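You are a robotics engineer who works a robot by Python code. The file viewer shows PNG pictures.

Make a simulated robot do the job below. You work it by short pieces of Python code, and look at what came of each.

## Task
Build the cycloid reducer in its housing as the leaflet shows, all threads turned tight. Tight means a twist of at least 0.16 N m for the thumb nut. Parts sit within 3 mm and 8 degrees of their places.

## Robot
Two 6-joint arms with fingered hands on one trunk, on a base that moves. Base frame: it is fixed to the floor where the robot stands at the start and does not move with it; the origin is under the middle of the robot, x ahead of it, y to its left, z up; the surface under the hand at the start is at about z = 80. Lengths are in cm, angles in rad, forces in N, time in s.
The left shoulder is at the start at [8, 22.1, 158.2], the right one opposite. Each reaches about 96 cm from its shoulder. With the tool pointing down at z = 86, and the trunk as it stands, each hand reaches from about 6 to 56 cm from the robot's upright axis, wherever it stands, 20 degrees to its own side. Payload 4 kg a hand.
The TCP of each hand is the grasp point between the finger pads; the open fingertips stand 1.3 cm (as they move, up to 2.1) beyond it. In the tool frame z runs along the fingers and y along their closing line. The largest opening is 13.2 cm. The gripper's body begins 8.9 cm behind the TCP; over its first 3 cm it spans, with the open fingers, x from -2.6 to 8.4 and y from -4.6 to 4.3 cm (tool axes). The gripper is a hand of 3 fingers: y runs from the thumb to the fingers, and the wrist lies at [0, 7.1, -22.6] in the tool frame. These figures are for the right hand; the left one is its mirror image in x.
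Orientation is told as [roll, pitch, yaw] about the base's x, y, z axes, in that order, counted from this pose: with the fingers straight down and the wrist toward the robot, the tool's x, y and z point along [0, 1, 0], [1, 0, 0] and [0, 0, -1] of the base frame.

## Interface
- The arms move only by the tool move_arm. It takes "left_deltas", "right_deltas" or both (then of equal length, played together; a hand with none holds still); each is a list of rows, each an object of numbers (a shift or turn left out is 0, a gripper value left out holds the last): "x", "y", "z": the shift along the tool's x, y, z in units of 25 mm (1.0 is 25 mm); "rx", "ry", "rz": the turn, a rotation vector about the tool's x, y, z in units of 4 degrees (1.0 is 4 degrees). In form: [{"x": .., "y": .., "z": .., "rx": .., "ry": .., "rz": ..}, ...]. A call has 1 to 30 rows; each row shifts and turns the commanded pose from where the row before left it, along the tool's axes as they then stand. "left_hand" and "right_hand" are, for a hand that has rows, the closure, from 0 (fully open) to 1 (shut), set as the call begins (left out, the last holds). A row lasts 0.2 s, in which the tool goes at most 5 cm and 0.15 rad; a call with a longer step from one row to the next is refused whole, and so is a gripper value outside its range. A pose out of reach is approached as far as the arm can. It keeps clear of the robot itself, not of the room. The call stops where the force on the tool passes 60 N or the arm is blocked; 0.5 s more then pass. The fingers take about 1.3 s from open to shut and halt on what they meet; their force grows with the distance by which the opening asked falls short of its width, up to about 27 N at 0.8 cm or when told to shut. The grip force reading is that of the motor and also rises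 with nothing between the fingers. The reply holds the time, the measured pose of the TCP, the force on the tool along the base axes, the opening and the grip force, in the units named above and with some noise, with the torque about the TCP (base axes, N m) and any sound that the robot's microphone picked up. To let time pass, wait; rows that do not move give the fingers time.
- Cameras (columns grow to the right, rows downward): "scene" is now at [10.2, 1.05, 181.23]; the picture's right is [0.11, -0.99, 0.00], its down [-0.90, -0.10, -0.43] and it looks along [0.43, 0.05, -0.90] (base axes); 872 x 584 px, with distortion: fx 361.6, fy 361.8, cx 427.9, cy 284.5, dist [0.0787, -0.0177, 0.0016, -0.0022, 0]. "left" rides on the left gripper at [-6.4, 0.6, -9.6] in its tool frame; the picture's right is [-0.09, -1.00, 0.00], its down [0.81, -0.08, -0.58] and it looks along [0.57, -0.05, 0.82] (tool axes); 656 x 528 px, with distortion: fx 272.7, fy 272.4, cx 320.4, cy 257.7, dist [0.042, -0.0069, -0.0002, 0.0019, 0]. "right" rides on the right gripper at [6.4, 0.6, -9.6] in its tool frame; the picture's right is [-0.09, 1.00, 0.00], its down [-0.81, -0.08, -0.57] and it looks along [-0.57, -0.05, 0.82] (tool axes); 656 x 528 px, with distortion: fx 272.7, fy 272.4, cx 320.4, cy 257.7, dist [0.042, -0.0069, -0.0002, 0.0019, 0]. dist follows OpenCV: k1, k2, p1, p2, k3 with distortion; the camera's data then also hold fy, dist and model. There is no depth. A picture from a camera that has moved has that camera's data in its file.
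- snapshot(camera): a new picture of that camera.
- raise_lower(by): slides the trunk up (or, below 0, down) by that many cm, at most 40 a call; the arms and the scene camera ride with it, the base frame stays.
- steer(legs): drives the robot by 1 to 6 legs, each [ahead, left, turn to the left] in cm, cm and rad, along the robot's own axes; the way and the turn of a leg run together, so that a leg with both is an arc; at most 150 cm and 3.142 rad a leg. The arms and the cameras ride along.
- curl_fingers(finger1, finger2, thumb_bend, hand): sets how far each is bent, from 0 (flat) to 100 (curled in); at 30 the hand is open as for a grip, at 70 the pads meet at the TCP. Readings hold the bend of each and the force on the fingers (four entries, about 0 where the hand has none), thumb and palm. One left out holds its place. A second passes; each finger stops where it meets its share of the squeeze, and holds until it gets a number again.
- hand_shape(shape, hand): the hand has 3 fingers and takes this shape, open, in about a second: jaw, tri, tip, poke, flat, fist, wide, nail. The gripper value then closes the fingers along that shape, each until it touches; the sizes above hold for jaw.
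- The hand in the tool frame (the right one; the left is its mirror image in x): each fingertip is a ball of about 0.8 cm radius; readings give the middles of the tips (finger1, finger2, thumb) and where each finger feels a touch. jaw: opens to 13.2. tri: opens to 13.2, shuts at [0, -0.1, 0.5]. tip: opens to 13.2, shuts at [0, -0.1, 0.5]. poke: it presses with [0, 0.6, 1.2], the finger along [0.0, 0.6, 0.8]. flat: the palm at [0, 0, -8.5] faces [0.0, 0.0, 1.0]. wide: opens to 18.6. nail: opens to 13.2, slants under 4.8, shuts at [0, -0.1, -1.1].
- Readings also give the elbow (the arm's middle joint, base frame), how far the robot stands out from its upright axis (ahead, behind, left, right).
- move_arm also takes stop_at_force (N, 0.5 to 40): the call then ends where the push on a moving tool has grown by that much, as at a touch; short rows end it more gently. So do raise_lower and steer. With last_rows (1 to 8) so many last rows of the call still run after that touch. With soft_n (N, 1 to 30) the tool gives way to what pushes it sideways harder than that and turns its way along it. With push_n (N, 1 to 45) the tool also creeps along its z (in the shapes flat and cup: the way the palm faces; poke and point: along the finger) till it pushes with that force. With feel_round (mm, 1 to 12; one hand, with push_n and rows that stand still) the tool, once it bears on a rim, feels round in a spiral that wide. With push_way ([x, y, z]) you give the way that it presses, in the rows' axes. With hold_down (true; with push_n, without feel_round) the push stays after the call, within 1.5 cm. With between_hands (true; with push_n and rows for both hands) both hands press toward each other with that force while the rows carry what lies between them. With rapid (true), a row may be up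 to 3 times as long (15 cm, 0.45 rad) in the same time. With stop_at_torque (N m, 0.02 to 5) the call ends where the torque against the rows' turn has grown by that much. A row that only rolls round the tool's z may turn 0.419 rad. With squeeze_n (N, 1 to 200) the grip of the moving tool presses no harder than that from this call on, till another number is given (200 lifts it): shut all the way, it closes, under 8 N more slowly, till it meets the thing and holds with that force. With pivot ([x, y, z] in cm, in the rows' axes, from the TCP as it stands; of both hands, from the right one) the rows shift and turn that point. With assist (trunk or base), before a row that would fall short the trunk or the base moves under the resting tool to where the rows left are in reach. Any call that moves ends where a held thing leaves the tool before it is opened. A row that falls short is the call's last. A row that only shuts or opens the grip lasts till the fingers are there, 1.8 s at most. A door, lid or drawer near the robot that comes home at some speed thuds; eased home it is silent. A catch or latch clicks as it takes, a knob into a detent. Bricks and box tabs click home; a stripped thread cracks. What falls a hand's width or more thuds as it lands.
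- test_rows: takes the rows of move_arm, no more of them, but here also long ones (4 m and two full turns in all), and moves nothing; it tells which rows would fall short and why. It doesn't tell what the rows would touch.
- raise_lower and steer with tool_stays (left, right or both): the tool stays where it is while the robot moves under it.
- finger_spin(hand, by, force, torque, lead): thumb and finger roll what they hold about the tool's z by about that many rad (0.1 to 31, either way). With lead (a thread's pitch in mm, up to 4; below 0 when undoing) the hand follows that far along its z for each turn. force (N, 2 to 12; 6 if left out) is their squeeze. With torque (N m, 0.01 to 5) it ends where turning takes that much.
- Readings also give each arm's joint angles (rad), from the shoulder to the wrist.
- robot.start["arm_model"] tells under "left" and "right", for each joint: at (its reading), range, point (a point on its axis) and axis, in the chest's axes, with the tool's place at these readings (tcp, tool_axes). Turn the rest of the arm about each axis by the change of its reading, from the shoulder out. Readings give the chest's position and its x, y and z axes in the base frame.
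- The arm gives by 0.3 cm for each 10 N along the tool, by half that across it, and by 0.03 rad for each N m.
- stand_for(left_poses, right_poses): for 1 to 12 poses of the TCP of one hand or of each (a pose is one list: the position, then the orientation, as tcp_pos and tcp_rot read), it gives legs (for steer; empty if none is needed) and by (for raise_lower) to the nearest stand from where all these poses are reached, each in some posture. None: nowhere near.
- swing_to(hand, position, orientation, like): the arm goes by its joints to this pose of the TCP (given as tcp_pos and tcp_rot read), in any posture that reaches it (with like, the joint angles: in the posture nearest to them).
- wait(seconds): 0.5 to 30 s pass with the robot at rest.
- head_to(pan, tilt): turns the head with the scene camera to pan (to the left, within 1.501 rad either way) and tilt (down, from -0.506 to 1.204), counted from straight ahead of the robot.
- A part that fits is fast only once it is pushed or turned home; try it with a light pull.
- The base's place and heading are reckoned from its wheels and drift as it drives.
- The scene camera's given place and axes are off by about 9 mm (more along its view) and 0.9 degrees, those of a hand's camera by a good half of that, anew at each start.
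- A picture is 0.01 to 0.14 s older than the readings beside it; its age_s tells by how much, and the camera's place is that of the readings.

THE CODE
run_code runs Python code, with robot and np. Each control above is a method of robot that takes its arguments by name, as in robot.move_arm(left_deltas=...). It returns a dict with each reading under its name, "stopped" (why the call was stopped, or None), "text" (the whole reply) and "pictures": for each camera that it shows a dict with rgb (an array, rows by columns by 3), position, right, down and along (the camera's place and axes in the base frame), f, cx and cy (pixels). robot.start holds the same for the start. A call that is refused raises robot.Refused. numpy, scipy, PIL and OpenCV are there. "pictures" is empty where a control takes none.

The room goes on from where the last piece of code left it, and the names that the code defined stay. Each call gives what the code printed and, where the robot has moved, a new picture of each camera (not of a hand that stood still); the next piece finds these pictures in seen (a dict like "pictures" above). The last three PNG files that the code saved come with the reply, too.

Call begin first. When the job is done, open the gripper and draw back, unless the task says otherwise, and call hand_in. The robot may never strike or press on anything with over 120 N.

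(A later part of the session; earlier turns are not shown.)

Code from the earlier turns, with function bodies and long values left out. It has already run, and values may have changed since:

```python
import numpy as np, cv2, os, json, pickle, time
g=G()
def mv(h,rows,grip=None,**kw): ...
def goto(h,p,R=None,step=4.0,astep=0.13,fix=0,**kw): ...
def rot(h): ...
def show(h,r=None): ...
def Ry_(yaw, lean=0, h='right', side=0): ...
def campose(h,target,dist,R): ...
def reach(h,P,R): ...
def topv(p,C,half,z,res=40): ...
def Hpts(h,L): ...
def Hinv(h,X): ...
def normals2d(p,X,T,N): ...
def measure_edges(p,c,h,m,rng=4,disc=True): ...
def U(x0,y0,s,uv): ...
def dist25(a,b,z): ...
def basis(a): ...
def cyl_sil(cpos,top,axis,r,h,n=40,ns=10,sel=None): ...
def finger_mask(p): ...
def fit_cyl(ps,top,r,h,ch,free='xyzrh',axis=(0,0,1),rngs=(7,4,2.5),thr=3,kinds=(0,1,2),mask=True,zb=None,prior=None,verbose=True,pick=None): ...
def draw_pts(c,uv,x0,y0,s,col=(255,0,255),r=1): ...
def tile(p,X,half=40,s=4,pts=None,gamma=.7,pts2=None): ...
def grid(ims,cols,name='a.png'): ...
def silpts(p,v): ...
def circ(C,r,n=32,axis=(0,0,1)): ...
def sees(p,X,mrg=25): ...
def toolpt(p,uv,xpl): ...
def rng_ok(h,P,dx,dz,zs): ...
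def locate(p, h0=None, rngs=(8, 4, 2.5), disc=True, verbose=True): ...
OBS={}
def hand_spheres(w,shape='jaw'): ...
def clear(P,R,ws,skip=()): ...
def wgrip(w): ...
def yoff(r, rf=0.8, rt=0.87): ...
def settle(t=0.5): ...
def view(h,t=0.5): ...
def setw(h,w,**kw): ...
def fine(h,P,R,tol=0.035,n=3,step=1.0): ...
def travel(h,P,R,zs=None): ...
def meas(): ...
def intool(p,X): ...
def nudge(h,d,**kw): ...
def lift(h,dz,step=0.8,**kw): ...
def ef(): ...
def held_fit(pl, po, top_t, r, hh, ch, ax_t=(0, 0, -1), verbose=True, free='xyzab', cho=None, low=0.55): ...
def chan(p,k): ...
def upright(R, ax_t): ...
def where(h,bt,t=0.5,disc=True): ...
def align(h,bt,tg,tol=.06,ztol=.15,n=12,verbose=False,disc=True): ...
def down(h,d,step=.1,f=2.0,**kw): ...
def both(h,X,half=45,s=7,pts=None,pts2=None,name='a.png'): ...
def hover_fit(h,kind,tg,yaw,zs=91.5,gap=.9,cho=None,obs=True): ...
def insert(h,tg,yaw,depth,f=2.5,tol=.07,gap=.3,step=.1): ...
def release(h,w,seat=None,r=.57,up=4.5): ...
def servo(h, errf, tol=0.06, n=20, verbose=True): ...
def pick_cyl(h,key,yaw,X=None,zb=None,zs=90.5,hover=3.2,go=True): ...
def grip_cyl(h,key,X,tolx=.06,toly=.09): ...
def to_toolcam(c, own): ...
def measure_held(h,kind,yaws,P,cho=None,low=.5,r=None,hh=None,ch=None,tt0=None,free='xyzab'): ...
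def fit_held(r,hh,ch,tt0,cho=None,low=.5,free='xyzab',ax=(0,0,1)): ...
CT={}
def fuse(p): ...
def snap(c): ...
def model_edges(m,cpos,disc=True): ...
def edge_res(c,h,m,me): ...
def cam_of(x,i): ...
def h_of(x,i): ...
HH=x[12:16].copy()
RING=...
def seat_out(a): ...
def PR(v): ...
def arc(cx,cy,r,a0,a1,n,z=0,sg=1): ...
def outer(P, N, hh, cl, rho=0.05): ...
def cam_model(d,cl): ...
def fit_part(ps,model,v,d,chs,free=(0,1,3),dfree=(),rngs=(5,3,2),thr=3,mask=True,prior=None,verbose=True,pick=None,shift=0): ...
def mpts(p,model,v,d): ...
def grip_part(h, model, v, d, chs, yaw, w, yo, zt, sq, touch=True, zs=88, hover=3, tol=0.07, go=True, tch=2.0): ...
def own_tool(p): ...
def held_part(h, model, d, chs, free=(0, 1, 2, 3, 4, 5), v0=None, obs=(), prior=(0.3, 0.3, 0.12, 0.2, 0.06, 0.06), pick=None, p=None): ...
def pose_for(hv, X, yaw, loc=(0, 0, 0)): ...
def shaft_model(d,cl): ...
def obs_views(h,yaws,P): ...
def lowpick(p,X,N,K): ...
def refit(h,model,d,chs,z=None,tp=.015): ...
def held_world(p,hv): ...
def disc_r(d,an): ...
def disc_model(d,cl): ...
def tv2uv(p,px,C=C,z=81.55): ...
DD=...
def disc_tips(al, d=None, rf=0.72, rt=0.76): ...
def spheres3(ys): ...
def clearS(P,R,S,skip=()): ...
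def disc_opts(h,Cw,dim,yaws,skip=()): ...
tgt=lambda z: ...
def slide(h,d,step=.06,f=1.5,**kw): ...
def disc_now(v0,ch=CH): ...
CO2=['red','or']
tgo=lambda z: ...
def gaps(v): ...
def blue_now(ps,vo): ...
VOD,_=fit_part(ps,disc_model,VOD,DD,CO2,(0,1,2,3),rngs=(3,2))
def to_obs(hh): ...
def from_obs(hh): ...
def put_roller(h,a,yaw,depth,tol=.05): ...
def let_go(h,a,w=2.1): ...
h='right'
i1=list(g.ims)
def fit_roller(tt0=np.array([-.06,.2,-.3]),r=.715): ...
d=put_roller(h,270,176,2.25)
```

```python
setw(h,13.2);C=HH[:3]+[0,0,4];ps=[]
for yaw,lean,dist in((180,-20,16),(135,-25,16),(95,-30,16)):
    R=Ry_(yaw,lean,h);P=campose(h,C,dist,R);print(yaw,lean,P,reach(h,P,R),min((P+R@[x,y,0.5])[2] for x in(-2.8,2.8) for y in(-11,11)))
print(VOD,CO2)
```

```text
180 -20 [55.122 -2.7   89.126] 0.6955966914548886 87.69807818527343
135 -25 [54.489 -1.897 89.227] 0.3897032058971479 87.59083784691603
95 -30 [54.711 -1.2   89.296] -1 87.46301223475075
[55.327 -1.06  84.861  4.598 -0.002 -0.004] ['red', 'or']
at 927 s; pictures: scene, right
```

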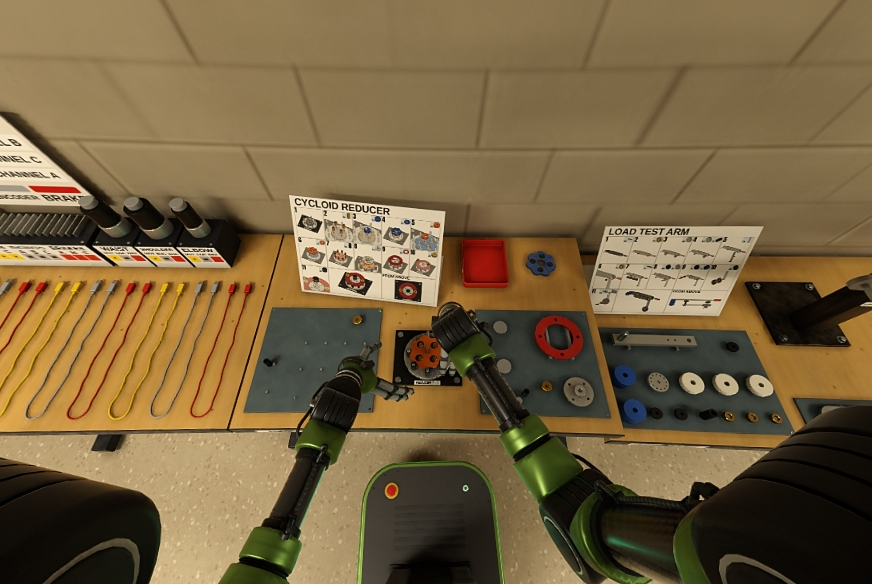

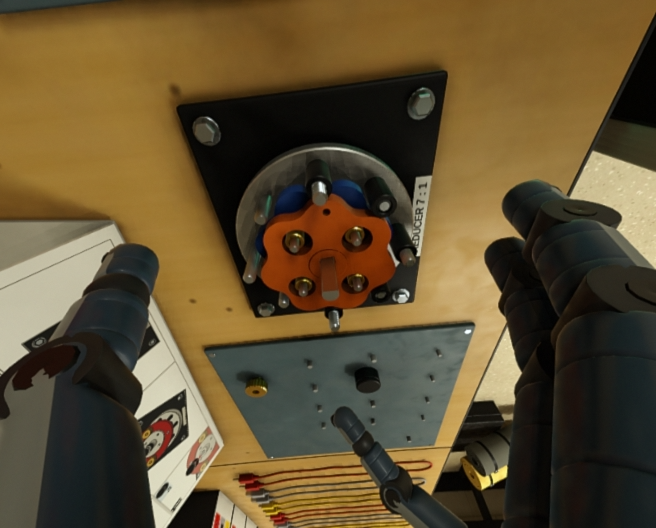

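```python
def over(hh,xy,zc,yaw,lean):
    R=Ry_(yaw,lean,hh);P=np.r_[xy,zc]-R@CT[hh][0]
    low=min((P+R@[x,y,1.3])[2] for x in(-2.0,2.0) for y in(-8.4,8.4));m=reach(hh,P,R)
    if low<88.3 or m<.05: raise Exception('no: %s %s %s'%(P,low,m))
    travel(hh,P,R);settle();return locate(snap(hh),rngs=(5,3,2),verbose=False)
def survey():
    ps=[over('right',xy,101.2,170,-15) for xy in((59.6,-6),(61.5,-1.6),(60,3),(55.3,-1.3))]
    vo,_=fit_part(ps,disc_model,VOD,DD,CO2,(0,1,2,3,4,5),rngs=(5,3,2),verbose=False)
    print('orange',Hinv(HH,vo[:3]),'yaw %.1f'%np.degrees(vo[3]-HH[3]),np.degrees(vo[4:]),g.fitq);vb=blue_now(ps,None)
    print('orange gaps',gaps(vo));print('blue gaps  ',gaps(vb))
    ims=[]
    for p,a in zip(ps,(315,0,45)):
        X=np.r_[RING[a][:2],HH[2]+3.96];ims.append(tile(p,X,35,6,pts=circ(X,.715,48),pts2=circ(X-[0,0,1.07],.715,48)))
    ims.append(cv2.resize(topv(ps[3],HH,7,HH[2]+3.96),(420,420)))
    grid(ims,4);return ps,vo,vb
ps,vo,vb=survey()
```

```text
orange [-0.022  0.292  3.959] yaw 266.3 [-0.117  0.046] [(196, 0.22), (207, 0.24), (116, 0.31), (210, 0.17)]
pos [55.387 -1.704 83.78 ] yaw 87.1 tilt [-0.012  0.05 ] {} [(30, 0.31), (27, 0.43), (7, 0.22), (27, 0.38)]
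blue [ 0.082 -0.353  2.894] yaw 89.9
orange gaps [0.664 0.667 0.731 0.898 0.889 0.826 0.752 0.694]
blue gaps   [0.728 0.759 0.796 0.833 0.864 0.846 0.762 0.699]
at 935 s; pictures: scene, right, a.png
```

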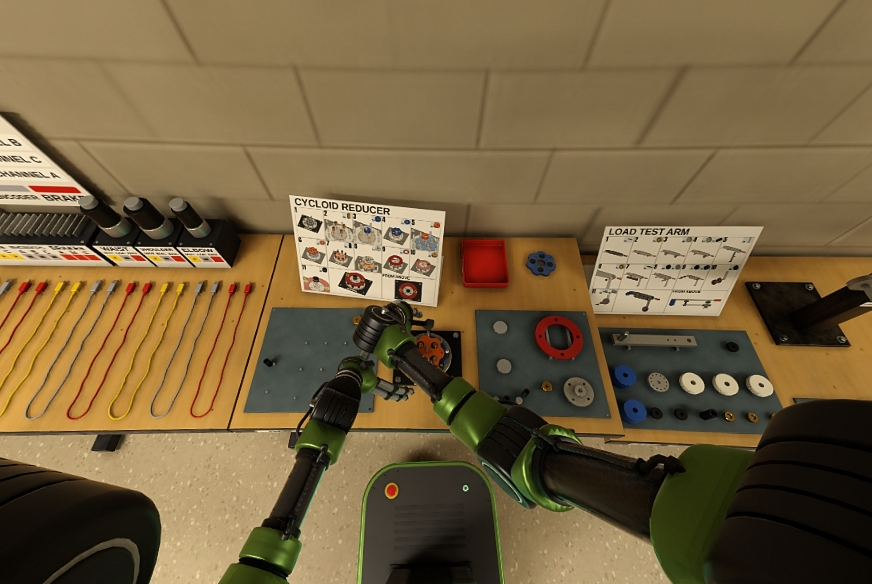

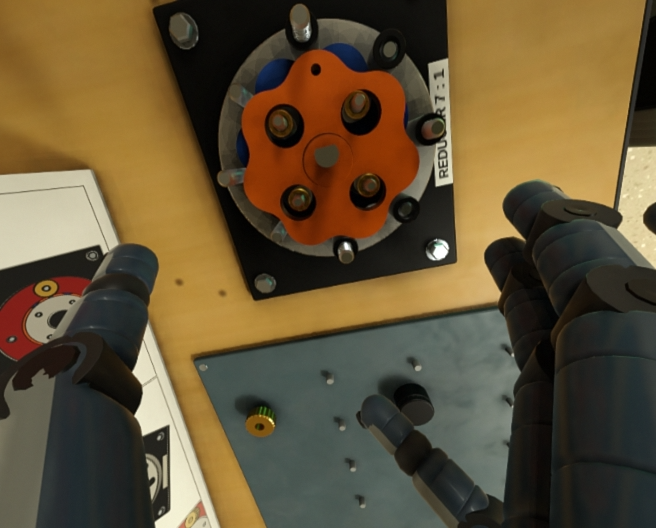

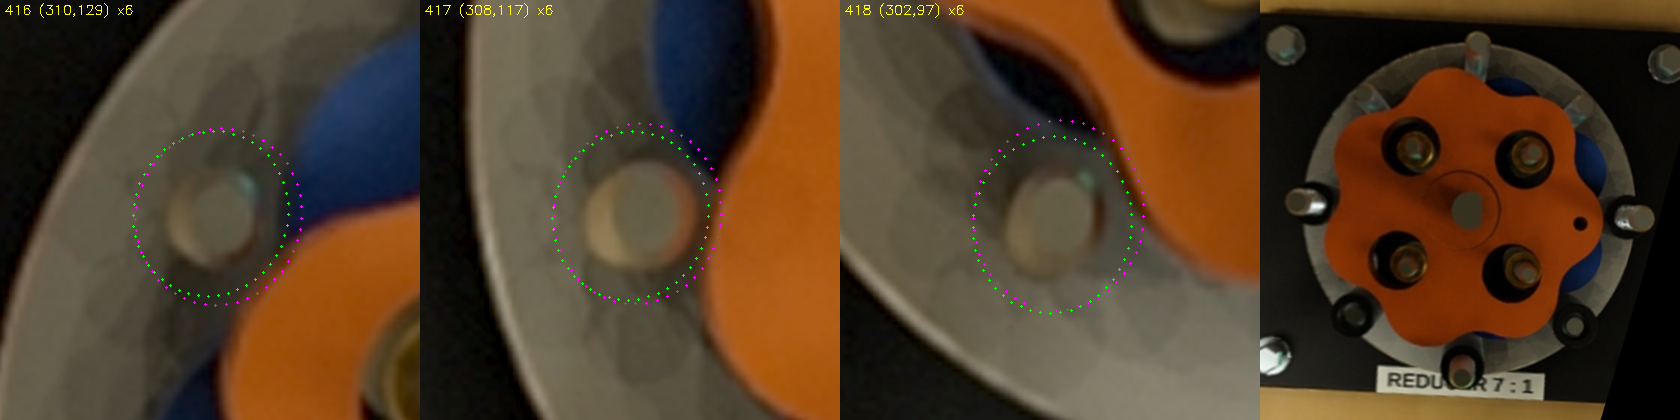

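```python
R=Ry_(180+np.degrees(HH[3]),0,h);P=np.r_[vo[:2],HH[2]+3.96+1.5];w=5.2
print(clear(P,R,[w]))
travel(h,P+[0,0,5],R);setw(h,w);goto(h,P+[0,0,.6],R,step=.8,stop_at_force=3);settle()
print(where(h,[0,0,0])-P)
r=down(h,.9,.06,2.5);r=settle();show(h);print(r[h+'_fingertips'],r.get(h+'_touch'),where(h,[0,0,0])-P)
a,b,ims=both(h,vo[:3],90,4)
```

```text
(0.44, 'p0')
[ 0.048 -0.1    0.466]
STOPPED: stopped in row 13 (right hand): the force on the tool changed by as much as was asked; the commanded pose now lies on the row's line, as far along as the tool got
right t 945.6 pos [55.36 -1.1  86.19] rpy [  0.2  -0.1 177.4] F [-0.5 -0.2  1.6] T [0.03 0.05 0.02] w 5.24 gf 0.0 ff [0.8, 0.3, 0.1, 0.1, 0.3, 0.0] []
[[1.27, 3.44, 0.43], [-1.22, 3.44, 0.56], [0.03, -3.5, 0.4]] [[1.18, 3.51, 1.41], None, None] [ 0.065 -0.077 -0.144]
at 946 s; pictures: scene, right, a.png
```

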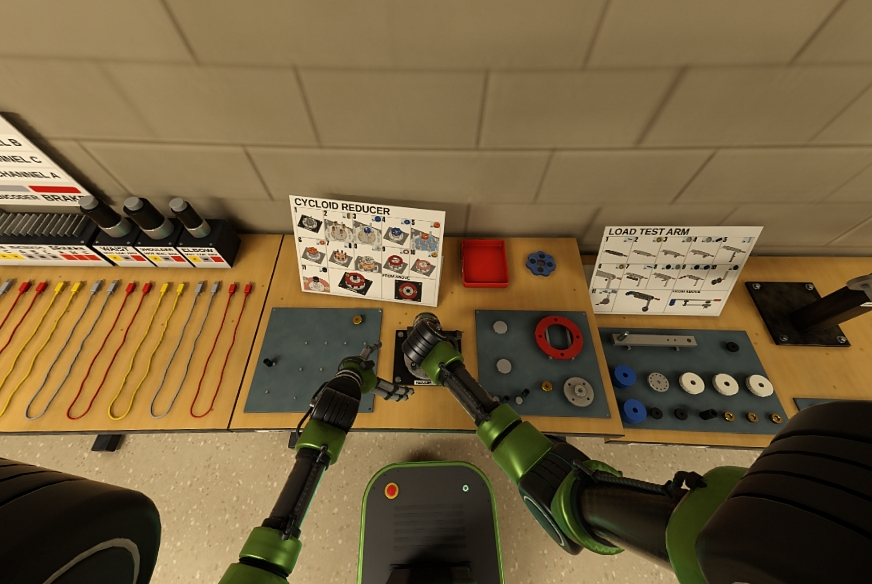

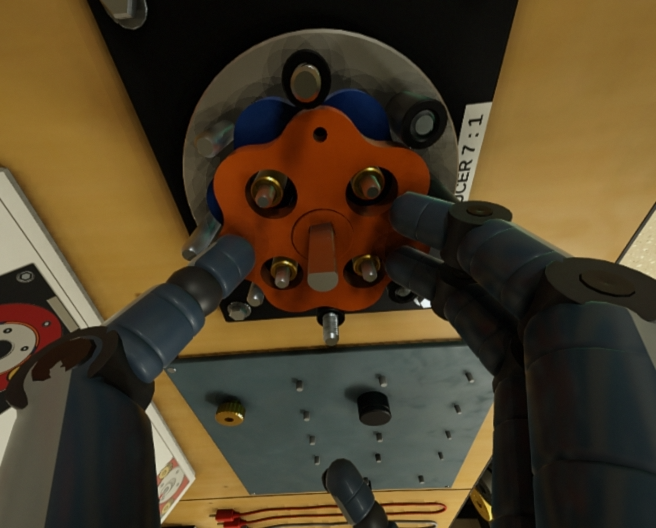

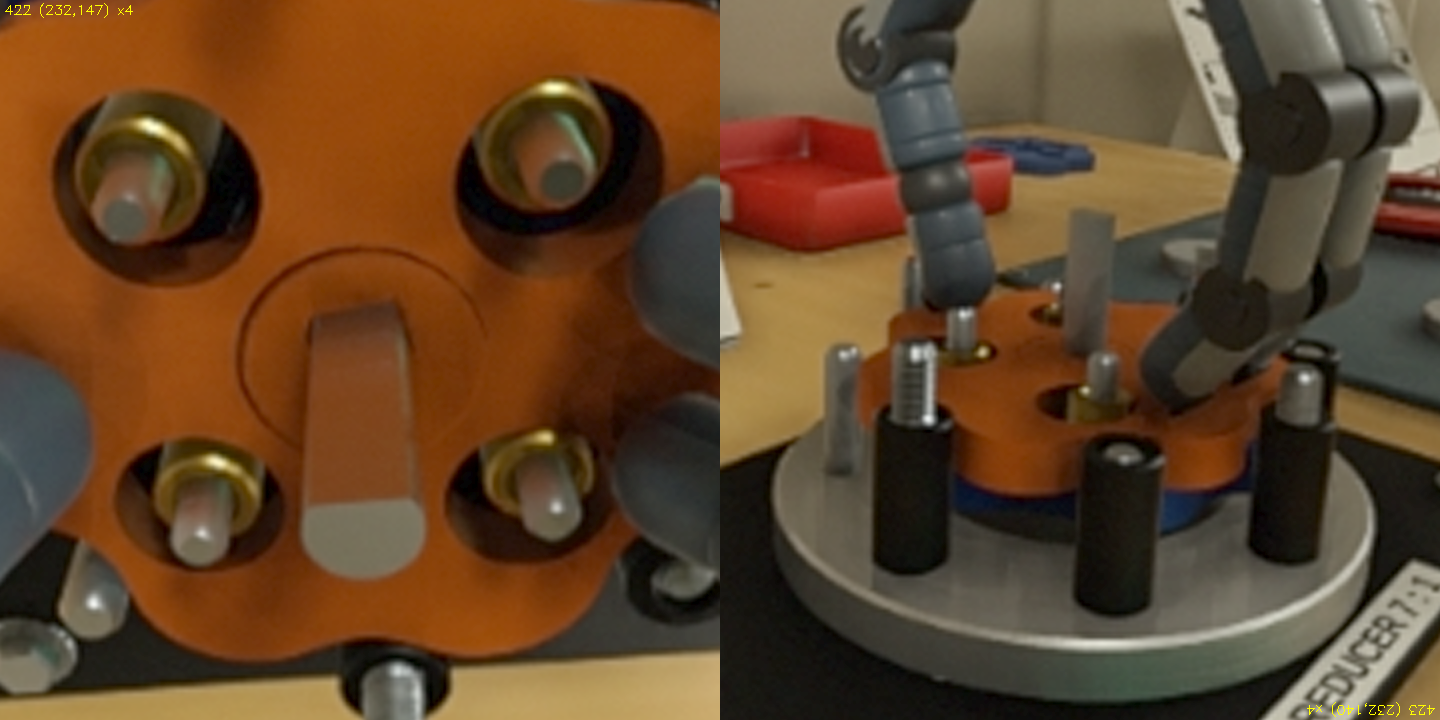

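```python
def turn(h,deg,d=(0,0,0),n=6,**kw):
    v=rot(h).T@np.array(d,float)/n/2.5
    return mv(h,[dict(x=float(v[0]),y=float(v[1]),z=float(v[2]),rz=float(-deg/4/n))]*n,**kw)
def o_now():
    p=locate(snap(h),rngs=(4,3,2),verbose=False);v,_=fit_part([p],disc_model,vo,DD,CO2,(0,1,3),rngs=(6,4,2),verbose=False)
    print('orange',Hinv(HH,v[:3]),'yaw %.1f'%np.degrees(v[3]-HH[3]),g.fitq,gaps(v));return v
o_now()
down(h,.06,.06,0);turn(h,3,(-.12,0,0));settle();show(h);v=o_now()
```

```text
orange [-0.004  0.296  3.959] yaw 266.2 [(168, 0.23)] [0.646 0.645 0.716 0.915 0.91  0.84  0.755 0.686]
right t 948.6 pos [55.19 -1.05 86.4 ] rpy [   0.3    0.1 -179.7] F [-0.1 -0.3  1.4] T [ 0.05  0.11 -0.02] w 5.24 gf 0.0 ff [0.3, 1.7, 0.0, 0.0, 0.0, 0.0] []
orange [-0.062  0.297  3.959] yaw 266.5 [(176, 0.19)] [0.709 0.712 0.751 0.853 0.848 0.808 0.76  0.724]
at 949 s; pictures: scene
```

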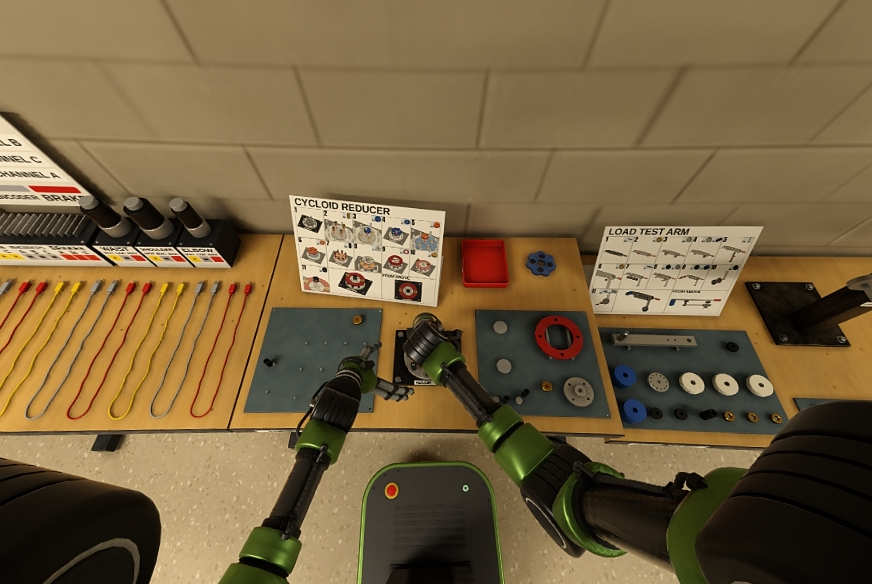

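```python
down(h,.1,.05,0);settle();show(h);turn(h,3,(-.03,0,0));settle();show(h);v=o_now()
```

```text
right t 949.8 pos [55.23 -1.05 86.36] rpy [   0.3   -0.1 -179.6] F [-0.7 -0.7  3.8] T [0.02 0.15 0.02] w 5.29 gf 0.1 ff [1.1, 3.6, 0.0, 0.0, 0.0, 0.0] []
right t 952.0 pos [55.25 -1.02 86.35] rpy [   0.2    0.1 -176.4] F [0.3 1.  3.4] T [-0.02  0.11 -0.02] w 5.26 gf 0.1 ff [1.3, 2.5, 0.1, 0.0, 0.1, 0.0] []
orange [-0.025  0.3    3.959] yaw 268.0 [(174, 0.21)] [0.726 0.736 0.786 0.836 0.823 0.784 0.748 0.726]
at 952 s; pictures: scene, right
```

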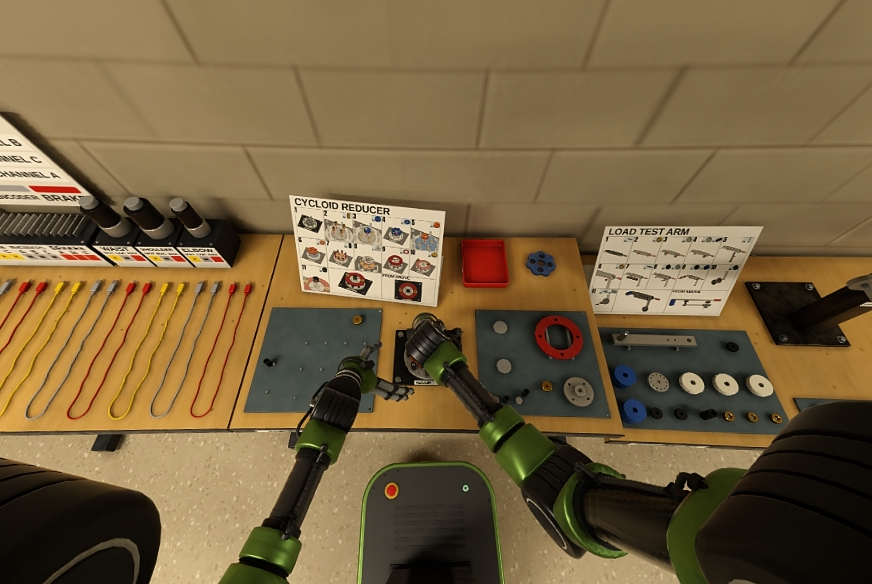

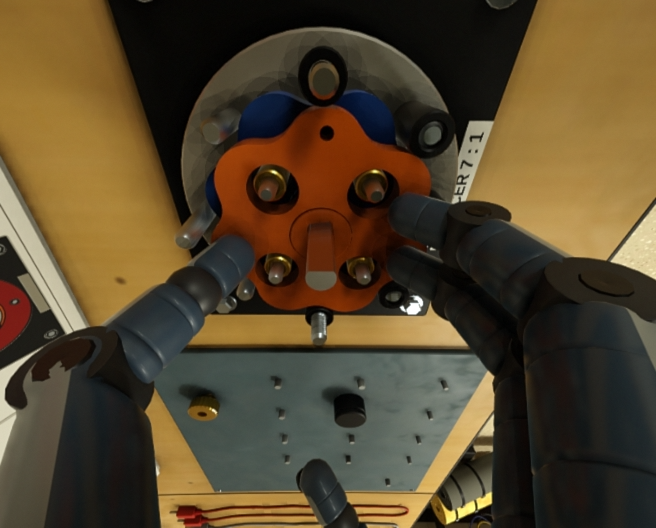

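```python
turn(h,.5,(-.15,0,0),4);settle();show(h);v=o_now()
lift(h,5,.5);setw(h,13.2);VOD=v
def survey():
    ps=[over('right',xy,101.2,yw,-15) for xy,yw in(((59.6,-6),170),((61.5,-2),170),((57,-1),110))]
    vo,_=fit_part(ps,disc_model,VOD,DD,CO2,(0,1,2,3,4,5),rngs=(5,3,2),verbose=False)
    print('orange',Hinv(HH,vo[:3]),'yaw %.1f'%np.degrees(vo[3]-HH[3]),np.degrees(vo[4:]),g.fitq);vb=blue_now(ps,None)
    print('orange gaps',gaps(vo));print('blue gaps  ',gaps(vb))
    ims=[]
    for p,a in zip(ps,(315,0,45)):
        X=np.r_[RING[a][:2],HH[2]+3.96];ims.append(tile(p,X,35,6,pts=circ(X,.715,48),pts2=circ(X-[0,0,1.07],.715,48)))
    grid(ims,3);return ps,vo,vb
def survey():
    ps=[over('right',xy,101.2,yw,-15) for xy,yw in(((59.6,-6),170),((61.5,-2),170))]
    vo,_=fit_part(ps,disc_model,VOD,DD,CO2,(0,1,2,3,4,5),rngs=(5,3,2),verbose=False)
    print('orange',Hinv(HH,vo[:3]),'yaw %.1f'%np.degrees(vo[3]-HH[3]),np.degrees(vo[4:]),g.fitq);vb=blue_now(ps,None)
    print('orange gaps',gaps(vo));print('blue gaps  ',gaps(vb))
    ims=[]
    for p,a in zip(ps+ps[1:],(315,0,45)):
        X=np.r_[RING[a][:2],HH[2]+3.96];ims.append(tile(p,X,35,6,pts=circ(X,.715,48),pts2=circ(X-[0,0,1.07],.715,48)))
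    grid(ims,3);return ps,vo,vb
ps,vo,vb=survey()
```

```text
right t 953.5 pos [55.15 -1.06 86.29] rpy [   0.3   -0.1 -176. ] F [-0.  -0.2  2.7] T [-0.01  0.12 -0.02] w 5.26 gf 0.1 ff [2.0, 1.1, 0.1, 0.0, 0.0, 0.0] []
orange [-0.069  0.302  3.959] yaw 268.7 [(176, 0.2)] [0.788 0.803 0.818 0.771 0.76  0.749 0.749 0.762]
orange [-0.091  0.295  3.934] yaw 268.8 [-0.01   0.015] [(197, 0.21), (205, 0.26)]
pos [55.332 -1.684 83.78 ] yaw 89.4 tilt [-0.012  0.05 ] {} [(29, 0.33), (27, 0.36)]
blue [ 0.027 -0.336  2.894] yaw 92.2
orange gaps [0.809 0.83  0.833 0.747 0.733 0.73  0.744 0.771]
blue gaps   [0.686 0.724 0.782 0.845 0.894 0.881 0.725 0.667]
at 961 s; pictures: scene, right, a.png
```

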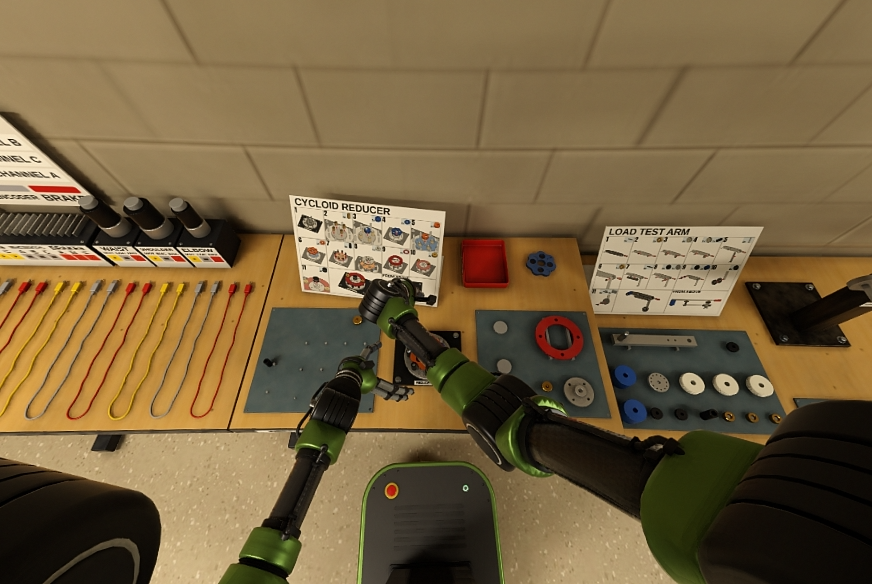

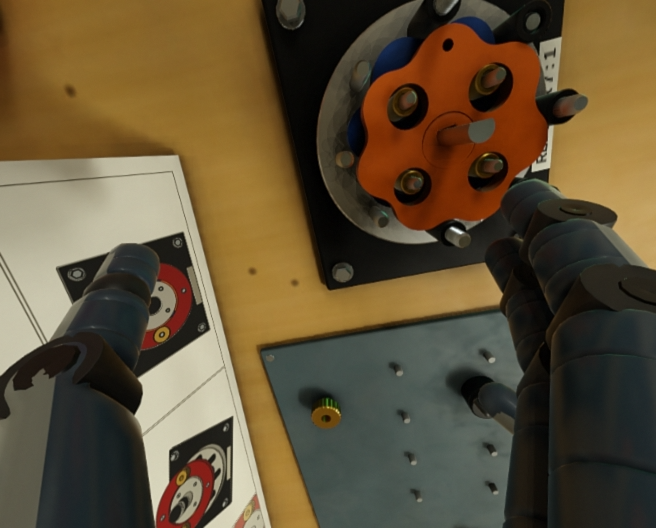

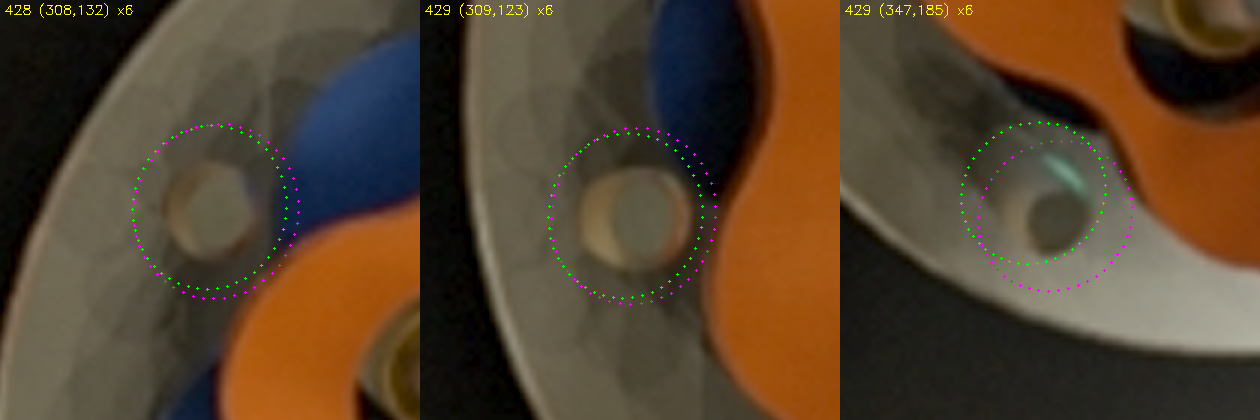

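```python
VOD=vo;VBD=vb
for a,hh,ys in((0,'right',(90,95,100,110,135)),(45,'right',(85,90,95,120,135,150)),(315,'left',(-85,-90,-95,-135,-145,-150)),(315,'right',(130,135,140,195))):
    o=[]
    for y in ys:
        R=Ry_(y,0,hh);P=np.r_[RING[a][:2],HH[2]+3.96+1.6]-R[:,1]*.2
        o.append((y,clear(P,R,[.5,2.1],['p%d'%a])[0],round(min(reach(hh,P,R),reach(hh,P+[0,0,7],R)),2)))
    print(a,hh,o)
def measure_roller(h):
    s=1 if h=='right' else -1;o='right' if h=='left' else 'left';ps=[];own=[]
    for y in (120,155,188):
        travel(h,[53,-1.35-.35*s,94.0],Ry_(s*y,0,h));settle()
        a=locate(snap(h),rngs=(5,3,2),verbose=False);b=locate(snap(o),rngs=(5,3,2),verbose=False)
        ps.append(to_toolcam(b,a));own.append(to_toolcam(a,a))
    g.mh=(own[-1],ps);return fit_roller(np.array([-.04,.21,g.tt[2]-.17]))
travel(h,[53,-8,93],Ry_(150,0,h))
pick_cyl(h,'r6',125);i1=list(g.ims);grid(i1,len(i1),'b.png')
measure_roller(h);show(h)
```

```text
0 right [(90, 0.97, 0.15), (95, 0.84, 0.19), (100, 0.72, 0.23), (110, 0.56, 0.32), (135, 0.74, 0.57)]
45 right [(85, 0.61, 0.09), (90, 0.76, 0.12), (95, 0.68, 0.16), (120, 0.31, 0.38), (135, 0.29, 0.53), (150, 0.13, 0.68)]
315 left [(-85, 0.41, 0.09), (-90, 0.59, 0.12), (-95, 0.75, 0.15), (-135, 0.25, 0.51), (-145, 0.33, 0.61), (-150, 0.23, 0.67)]
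315 right [(130, 0.28, 0.52), (135, 0.26, 0.58), (140, 0.09, 0.63), (195, 0.01, 0.07)]
clear (0.52, 'ped1')
top [ 42.905 -21.131  83.37 ] r 0.730 h 2.82 zb 80.55 tilt [0. 0.] [(52, 0.44)]
centred [-0.023  0.32  -0.161] 2 px [329.383 255.941]
right t 974.7 pos [ 43.09 -21.4   83.24] rpy [ -0.1  -0.1 124.7] F [-0.6  0.8  0.6] T [ 0.   -0.01 -0.01] w 0.53 gf 3.1 ff [2.3, 1.1, 0.0, 0.1, 3.1, 0.1] []
[[1.22, 1.08, 0.63], [-1.26, 1.19, 0.43], [0.01, -1.16, 0.4]] [[0.69, 0.81, 0.49], [-0.57, 0.68, 0.51], [0.0, -0.46, 0.39]]
right t 976.5 pos [ 43.16 -21.34  86.48] rpy [ -0.1  -0.1 124.7] F [-0.8 -0.5 -0.5] T [-0.02  0.03 -0.01] w 0.48 gf 4.3 ff [2.6, 1.4, 0.1, 0.0, 3.7, 0.1] []
top [-0.128 -0.3    0.296] r 0.715 h 2.82 zb -2.52 tilt [-4.422 -1.16 ] [(22, 0.32), (23, 0.47), (23, 0.36), (23, 0.21)]
  tool: top [-0.128  0.3   -0.296] bottom [0.089 0.243 2.516] tilt [ 4.408 -1.156]
right t 984.9 pos [52.85 -1.79 94.  ] rpy [  -0.1    0.2 -171.9] F [-0.2 -0.8  0.8] T [-0.01 -0.   -0.01] w 0.48 gf 4.0 ff [3.2, 1.9, 0.1, 0.0, 3.8, 0.1] []
at 985 s; pictures: scene, right, b.png, a.png
```

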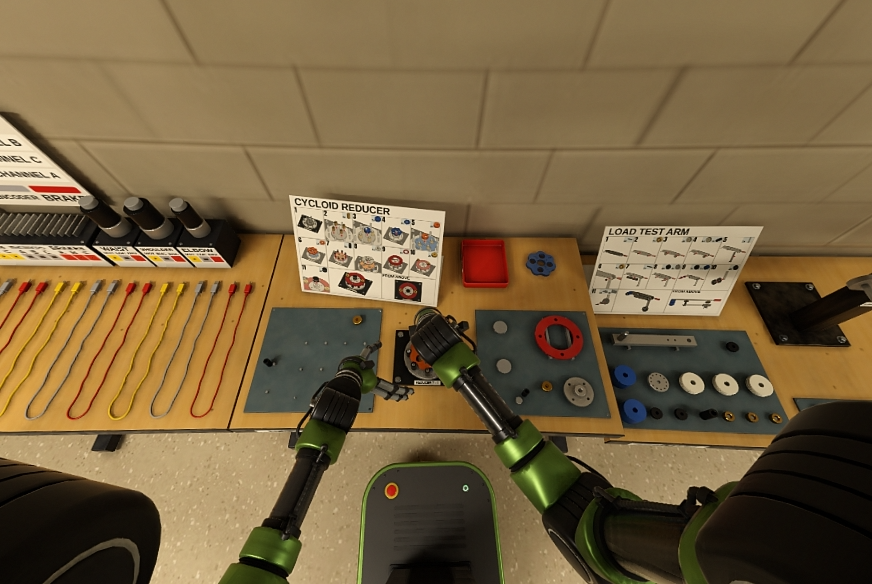

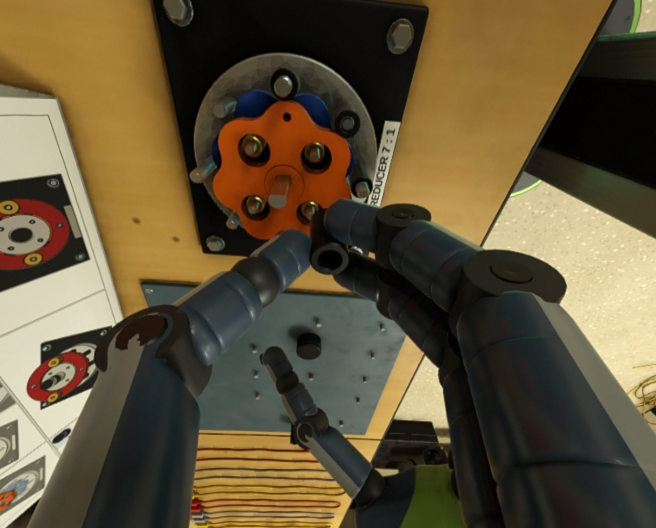

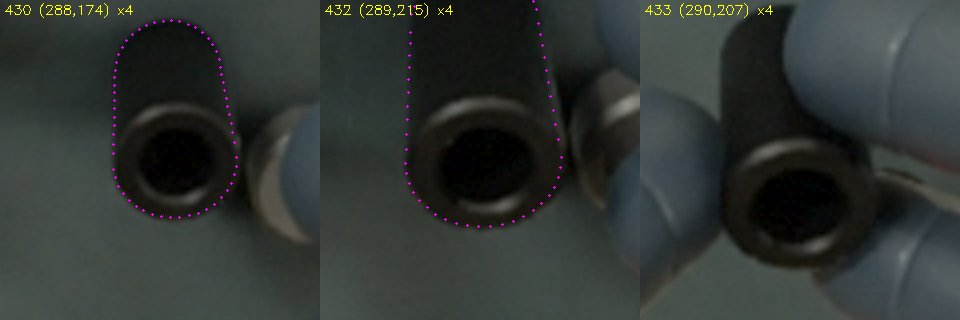

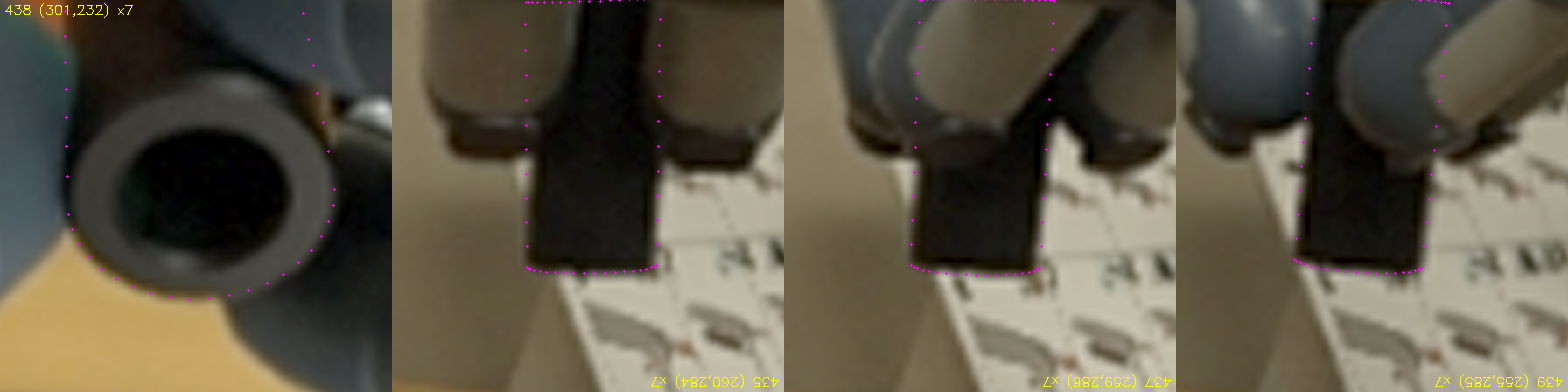

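```python
d=put_roller(h,0,135,1.85)
if d>1.4: let_go(h,0)
```

```text
aligned [ 0.004  0.036 -0.034] edges 64 rms 0.24
at [-0.026  0.01  -1.975] F [-0.072 -0.758  0.6  ] [ 0.145 -1.109  0.1  ]
depth 1.97 side [-0.167  0.012] F [ 1.574 -0.651  1.6  ]
right t 1000.1 pos [60.64 -1.87 86.4 ] rpy [ -4.6  -1.1 135.2] F [-0.2  0.4  0. ] T [-0.01 -0.   -0.02] w 2.07 gf 0.1 ff [0.0, 0.1, 0.0, 0.0, 0.0, 0.0] []
at 1002 s; pictures: scene, right, a.png
```

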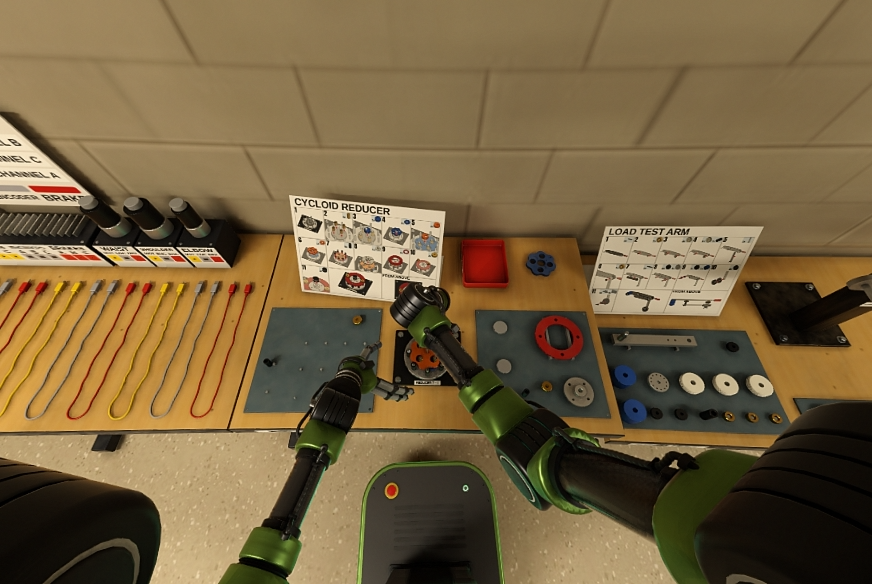

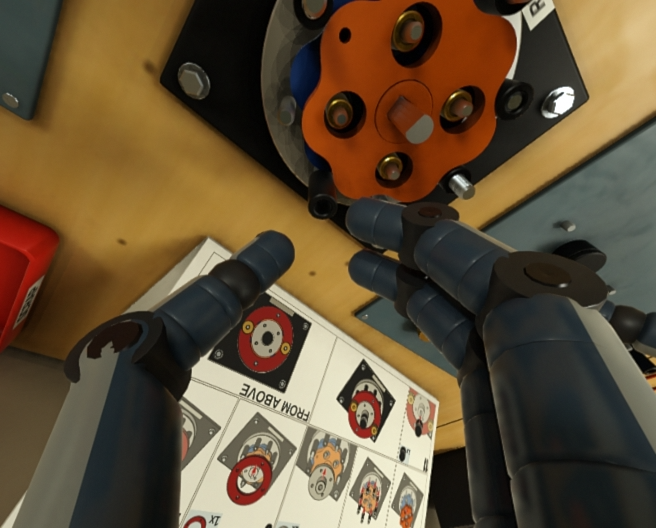

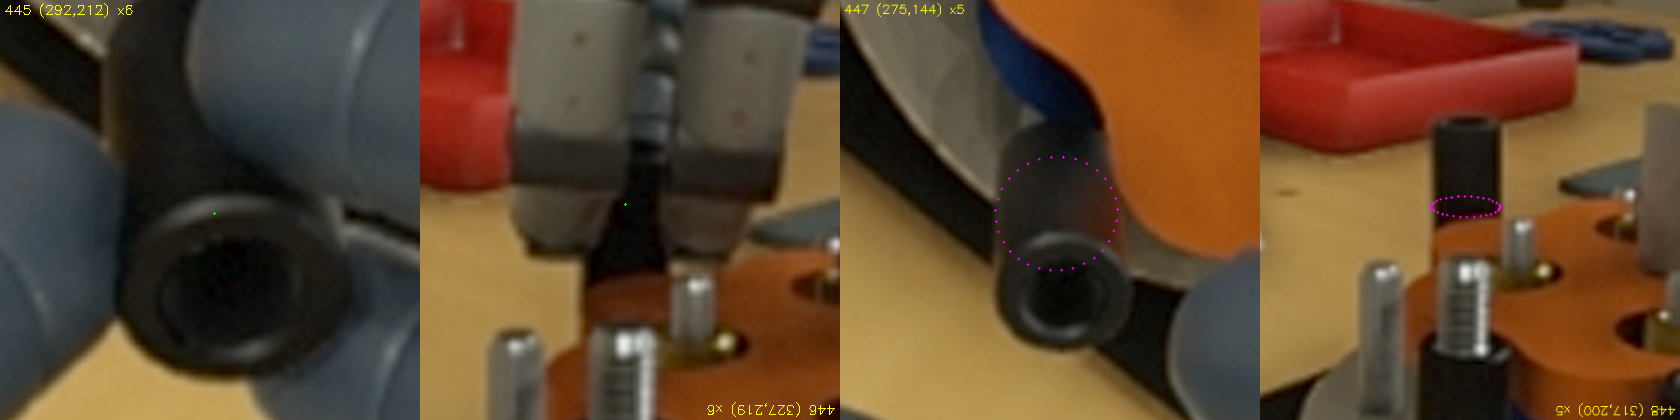

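```python
OBS['R0']=(*RING[0][:2],HH[2]+5.72,.73)
for a,hh,ys in((45,'right',(90,95,120,135)),(315,'left',(-90,-95,-135,-145))):
    o=[]
    for y in ys:
        R=Ry_(y,0,hh);P=np.r_[RING[a][:2],HH[2]+3.96+1.6]-R[:,1]*.2
        o.append((y,clear(P,R,[.5,2.1],['p%d'%a]),round(min(reach(hh,P,R),reach(hh,P+[0,0,7],R)),2)))
    print(a,hh,o)
travel(h,[53,-8,93],Ry_(140,0,h))
pick_cyl(h,'r5',125);i1=list(g.ims);grid(i1,len(i1),'b.png')
measure_roller(h);show(h)
```

```text
45 right [(90, (0.24, 'R0'), 0.13), (95, (0.1, 'R0'), 0.16), (120, (0.0, 'R0'), 0.38), (135, (0.29, 'p90'), 0.53)]
315 left [(-90, (0.43, 'R0'), 0.12), (-95, (0.26, 'R0'), 0.16), (-135, (0.24, 'R0'), 0.51), (-145, (0.33, 'o315'), 0.61)]
clear (0.53, 'ped2')
top [ 44.404 -26.504  83.37 ] r 0.730 h 2.82 zb 80.55 tilt [0. 0.] [(51, 0.37)]
centred [ 0.022  0.336 -0.185] 6 px [329.762 255.306]
right t 1016.1 pos [ 44.49 -26.79  83.23] rpy [ -0.1   0.1 125.1] F [-0.4 -0.   0.2] T [-0.04  0.02  0.01] w 0.34 gf 3.2 ff [2.3, 1.8, 0.0, 0.1, 3.7, 0.1] []
[[1.23, 1.45, 0.52], [-1.21, 0.86, 0.67], [-0.02, -1.1, 0.35]] [[0.68, 1.04, 0.52], [-0.48, 0.56, 0.64], [-0.02, -0.31, 0.46]]
right t 1017.8 pos [ 44.6  -26.76  86.37] rpy [ -0.1   0.1 125.1] F [-0.1 -0.9  0.5] T [0.01 0.01 0.02] w 0.35 gf 3.9 ff [3.0, 1.8, 0.0, 0.0, 4.5, 0.0] []
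top [ 0.069 -0.417  0.359] r 0.715 h 2.82 zb -2.46 tilt [-2.698 -0.901] [(18, 0.26), (23, 0.25), (23, 0.25), (23, 0.14)]
  tool: top [ 0.069  0.417 -0.359] bottom [0.202 0.373 2.457] tilt [ 2.695 -0.9  ]
right t 1026.6 pos [52.92 -1.58 93.96] rpy [  -0.4    0.1 -172.3] F [0.3 0.2 0.2] T [ 0.03 -0.01 -0.01] w 0.35 gf 4.0 ff [3.2, 2.1, 0.0, 0.0, 3.9, 0.1] []
at 1027 s; pictures: scene, right, b.png, a.png
```

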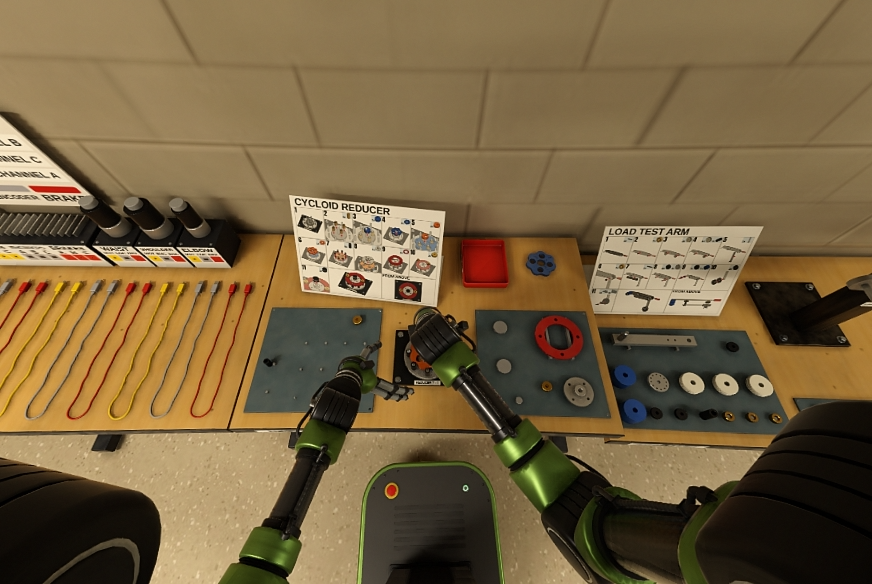

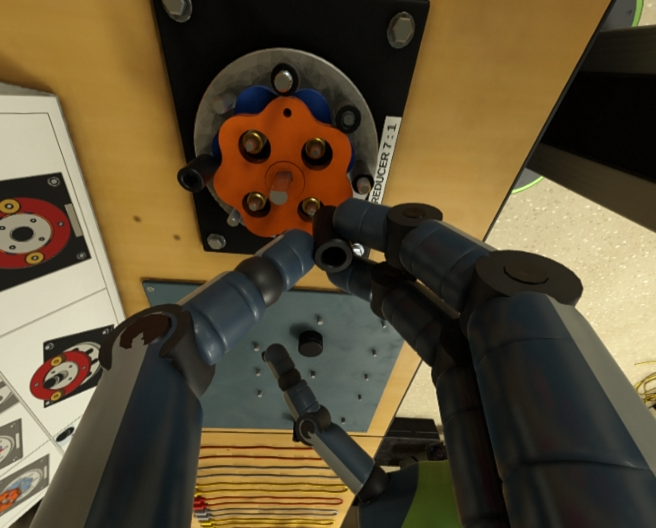

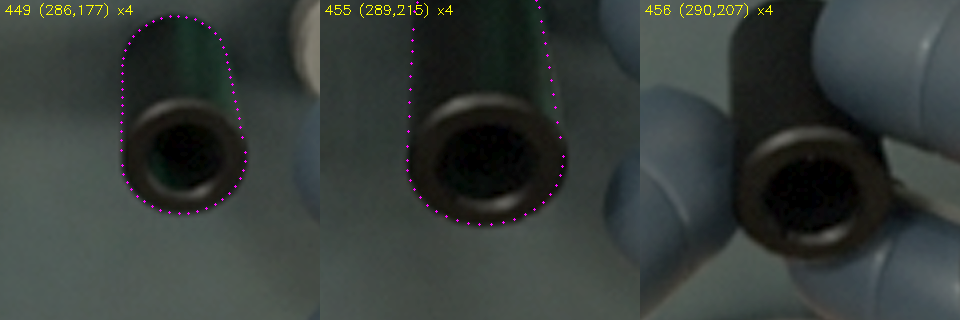

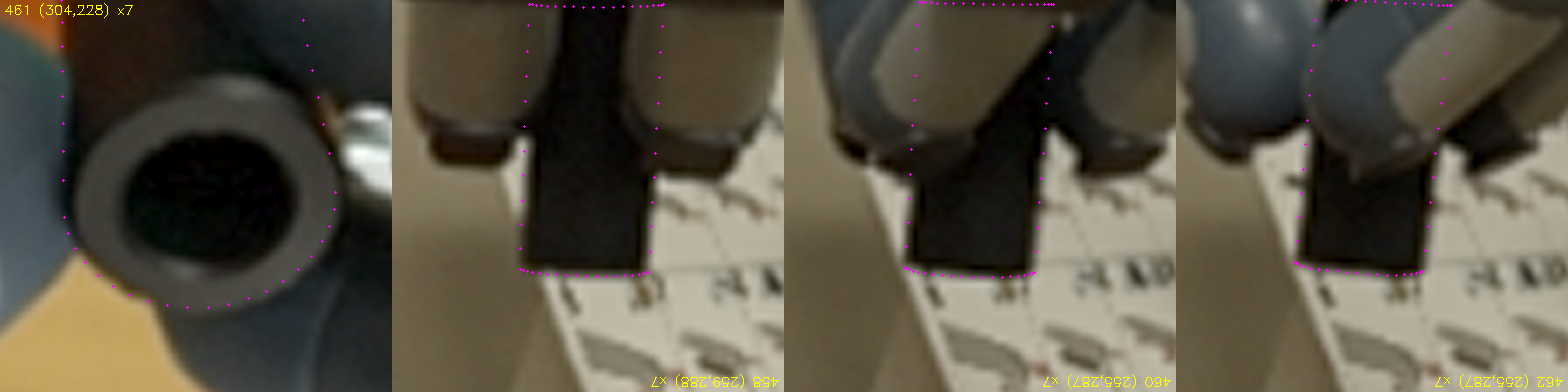

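```python
d=put_roller(h,45,135,.82)
if d>.65: let_go(h,45,1.9)
```

```text
aligned [0.006 0.038 0.077] edges 54 rms 0.23
at [-0.061 -0.076 -0.949] F [0.129 0.251 0.3  ] [0.609 0.72  0.1  ]
depth 0.95 side [-0.152  0.028] F [ 0.888  0.179 -0.2  ]
right t 1041.5 pos [59.49  1.83 86.44] rpy [ -2.9  -1.  134.6] F [ 0.3 -0.6 -0.1] T [-0.02  0.    0.  ] w 1.91 gf 0.1 ff [0.1, 0.0, 0.0, 0.0, 0.1, 0.0] []
at 1043 s; pictures: scene, right, a.png
```

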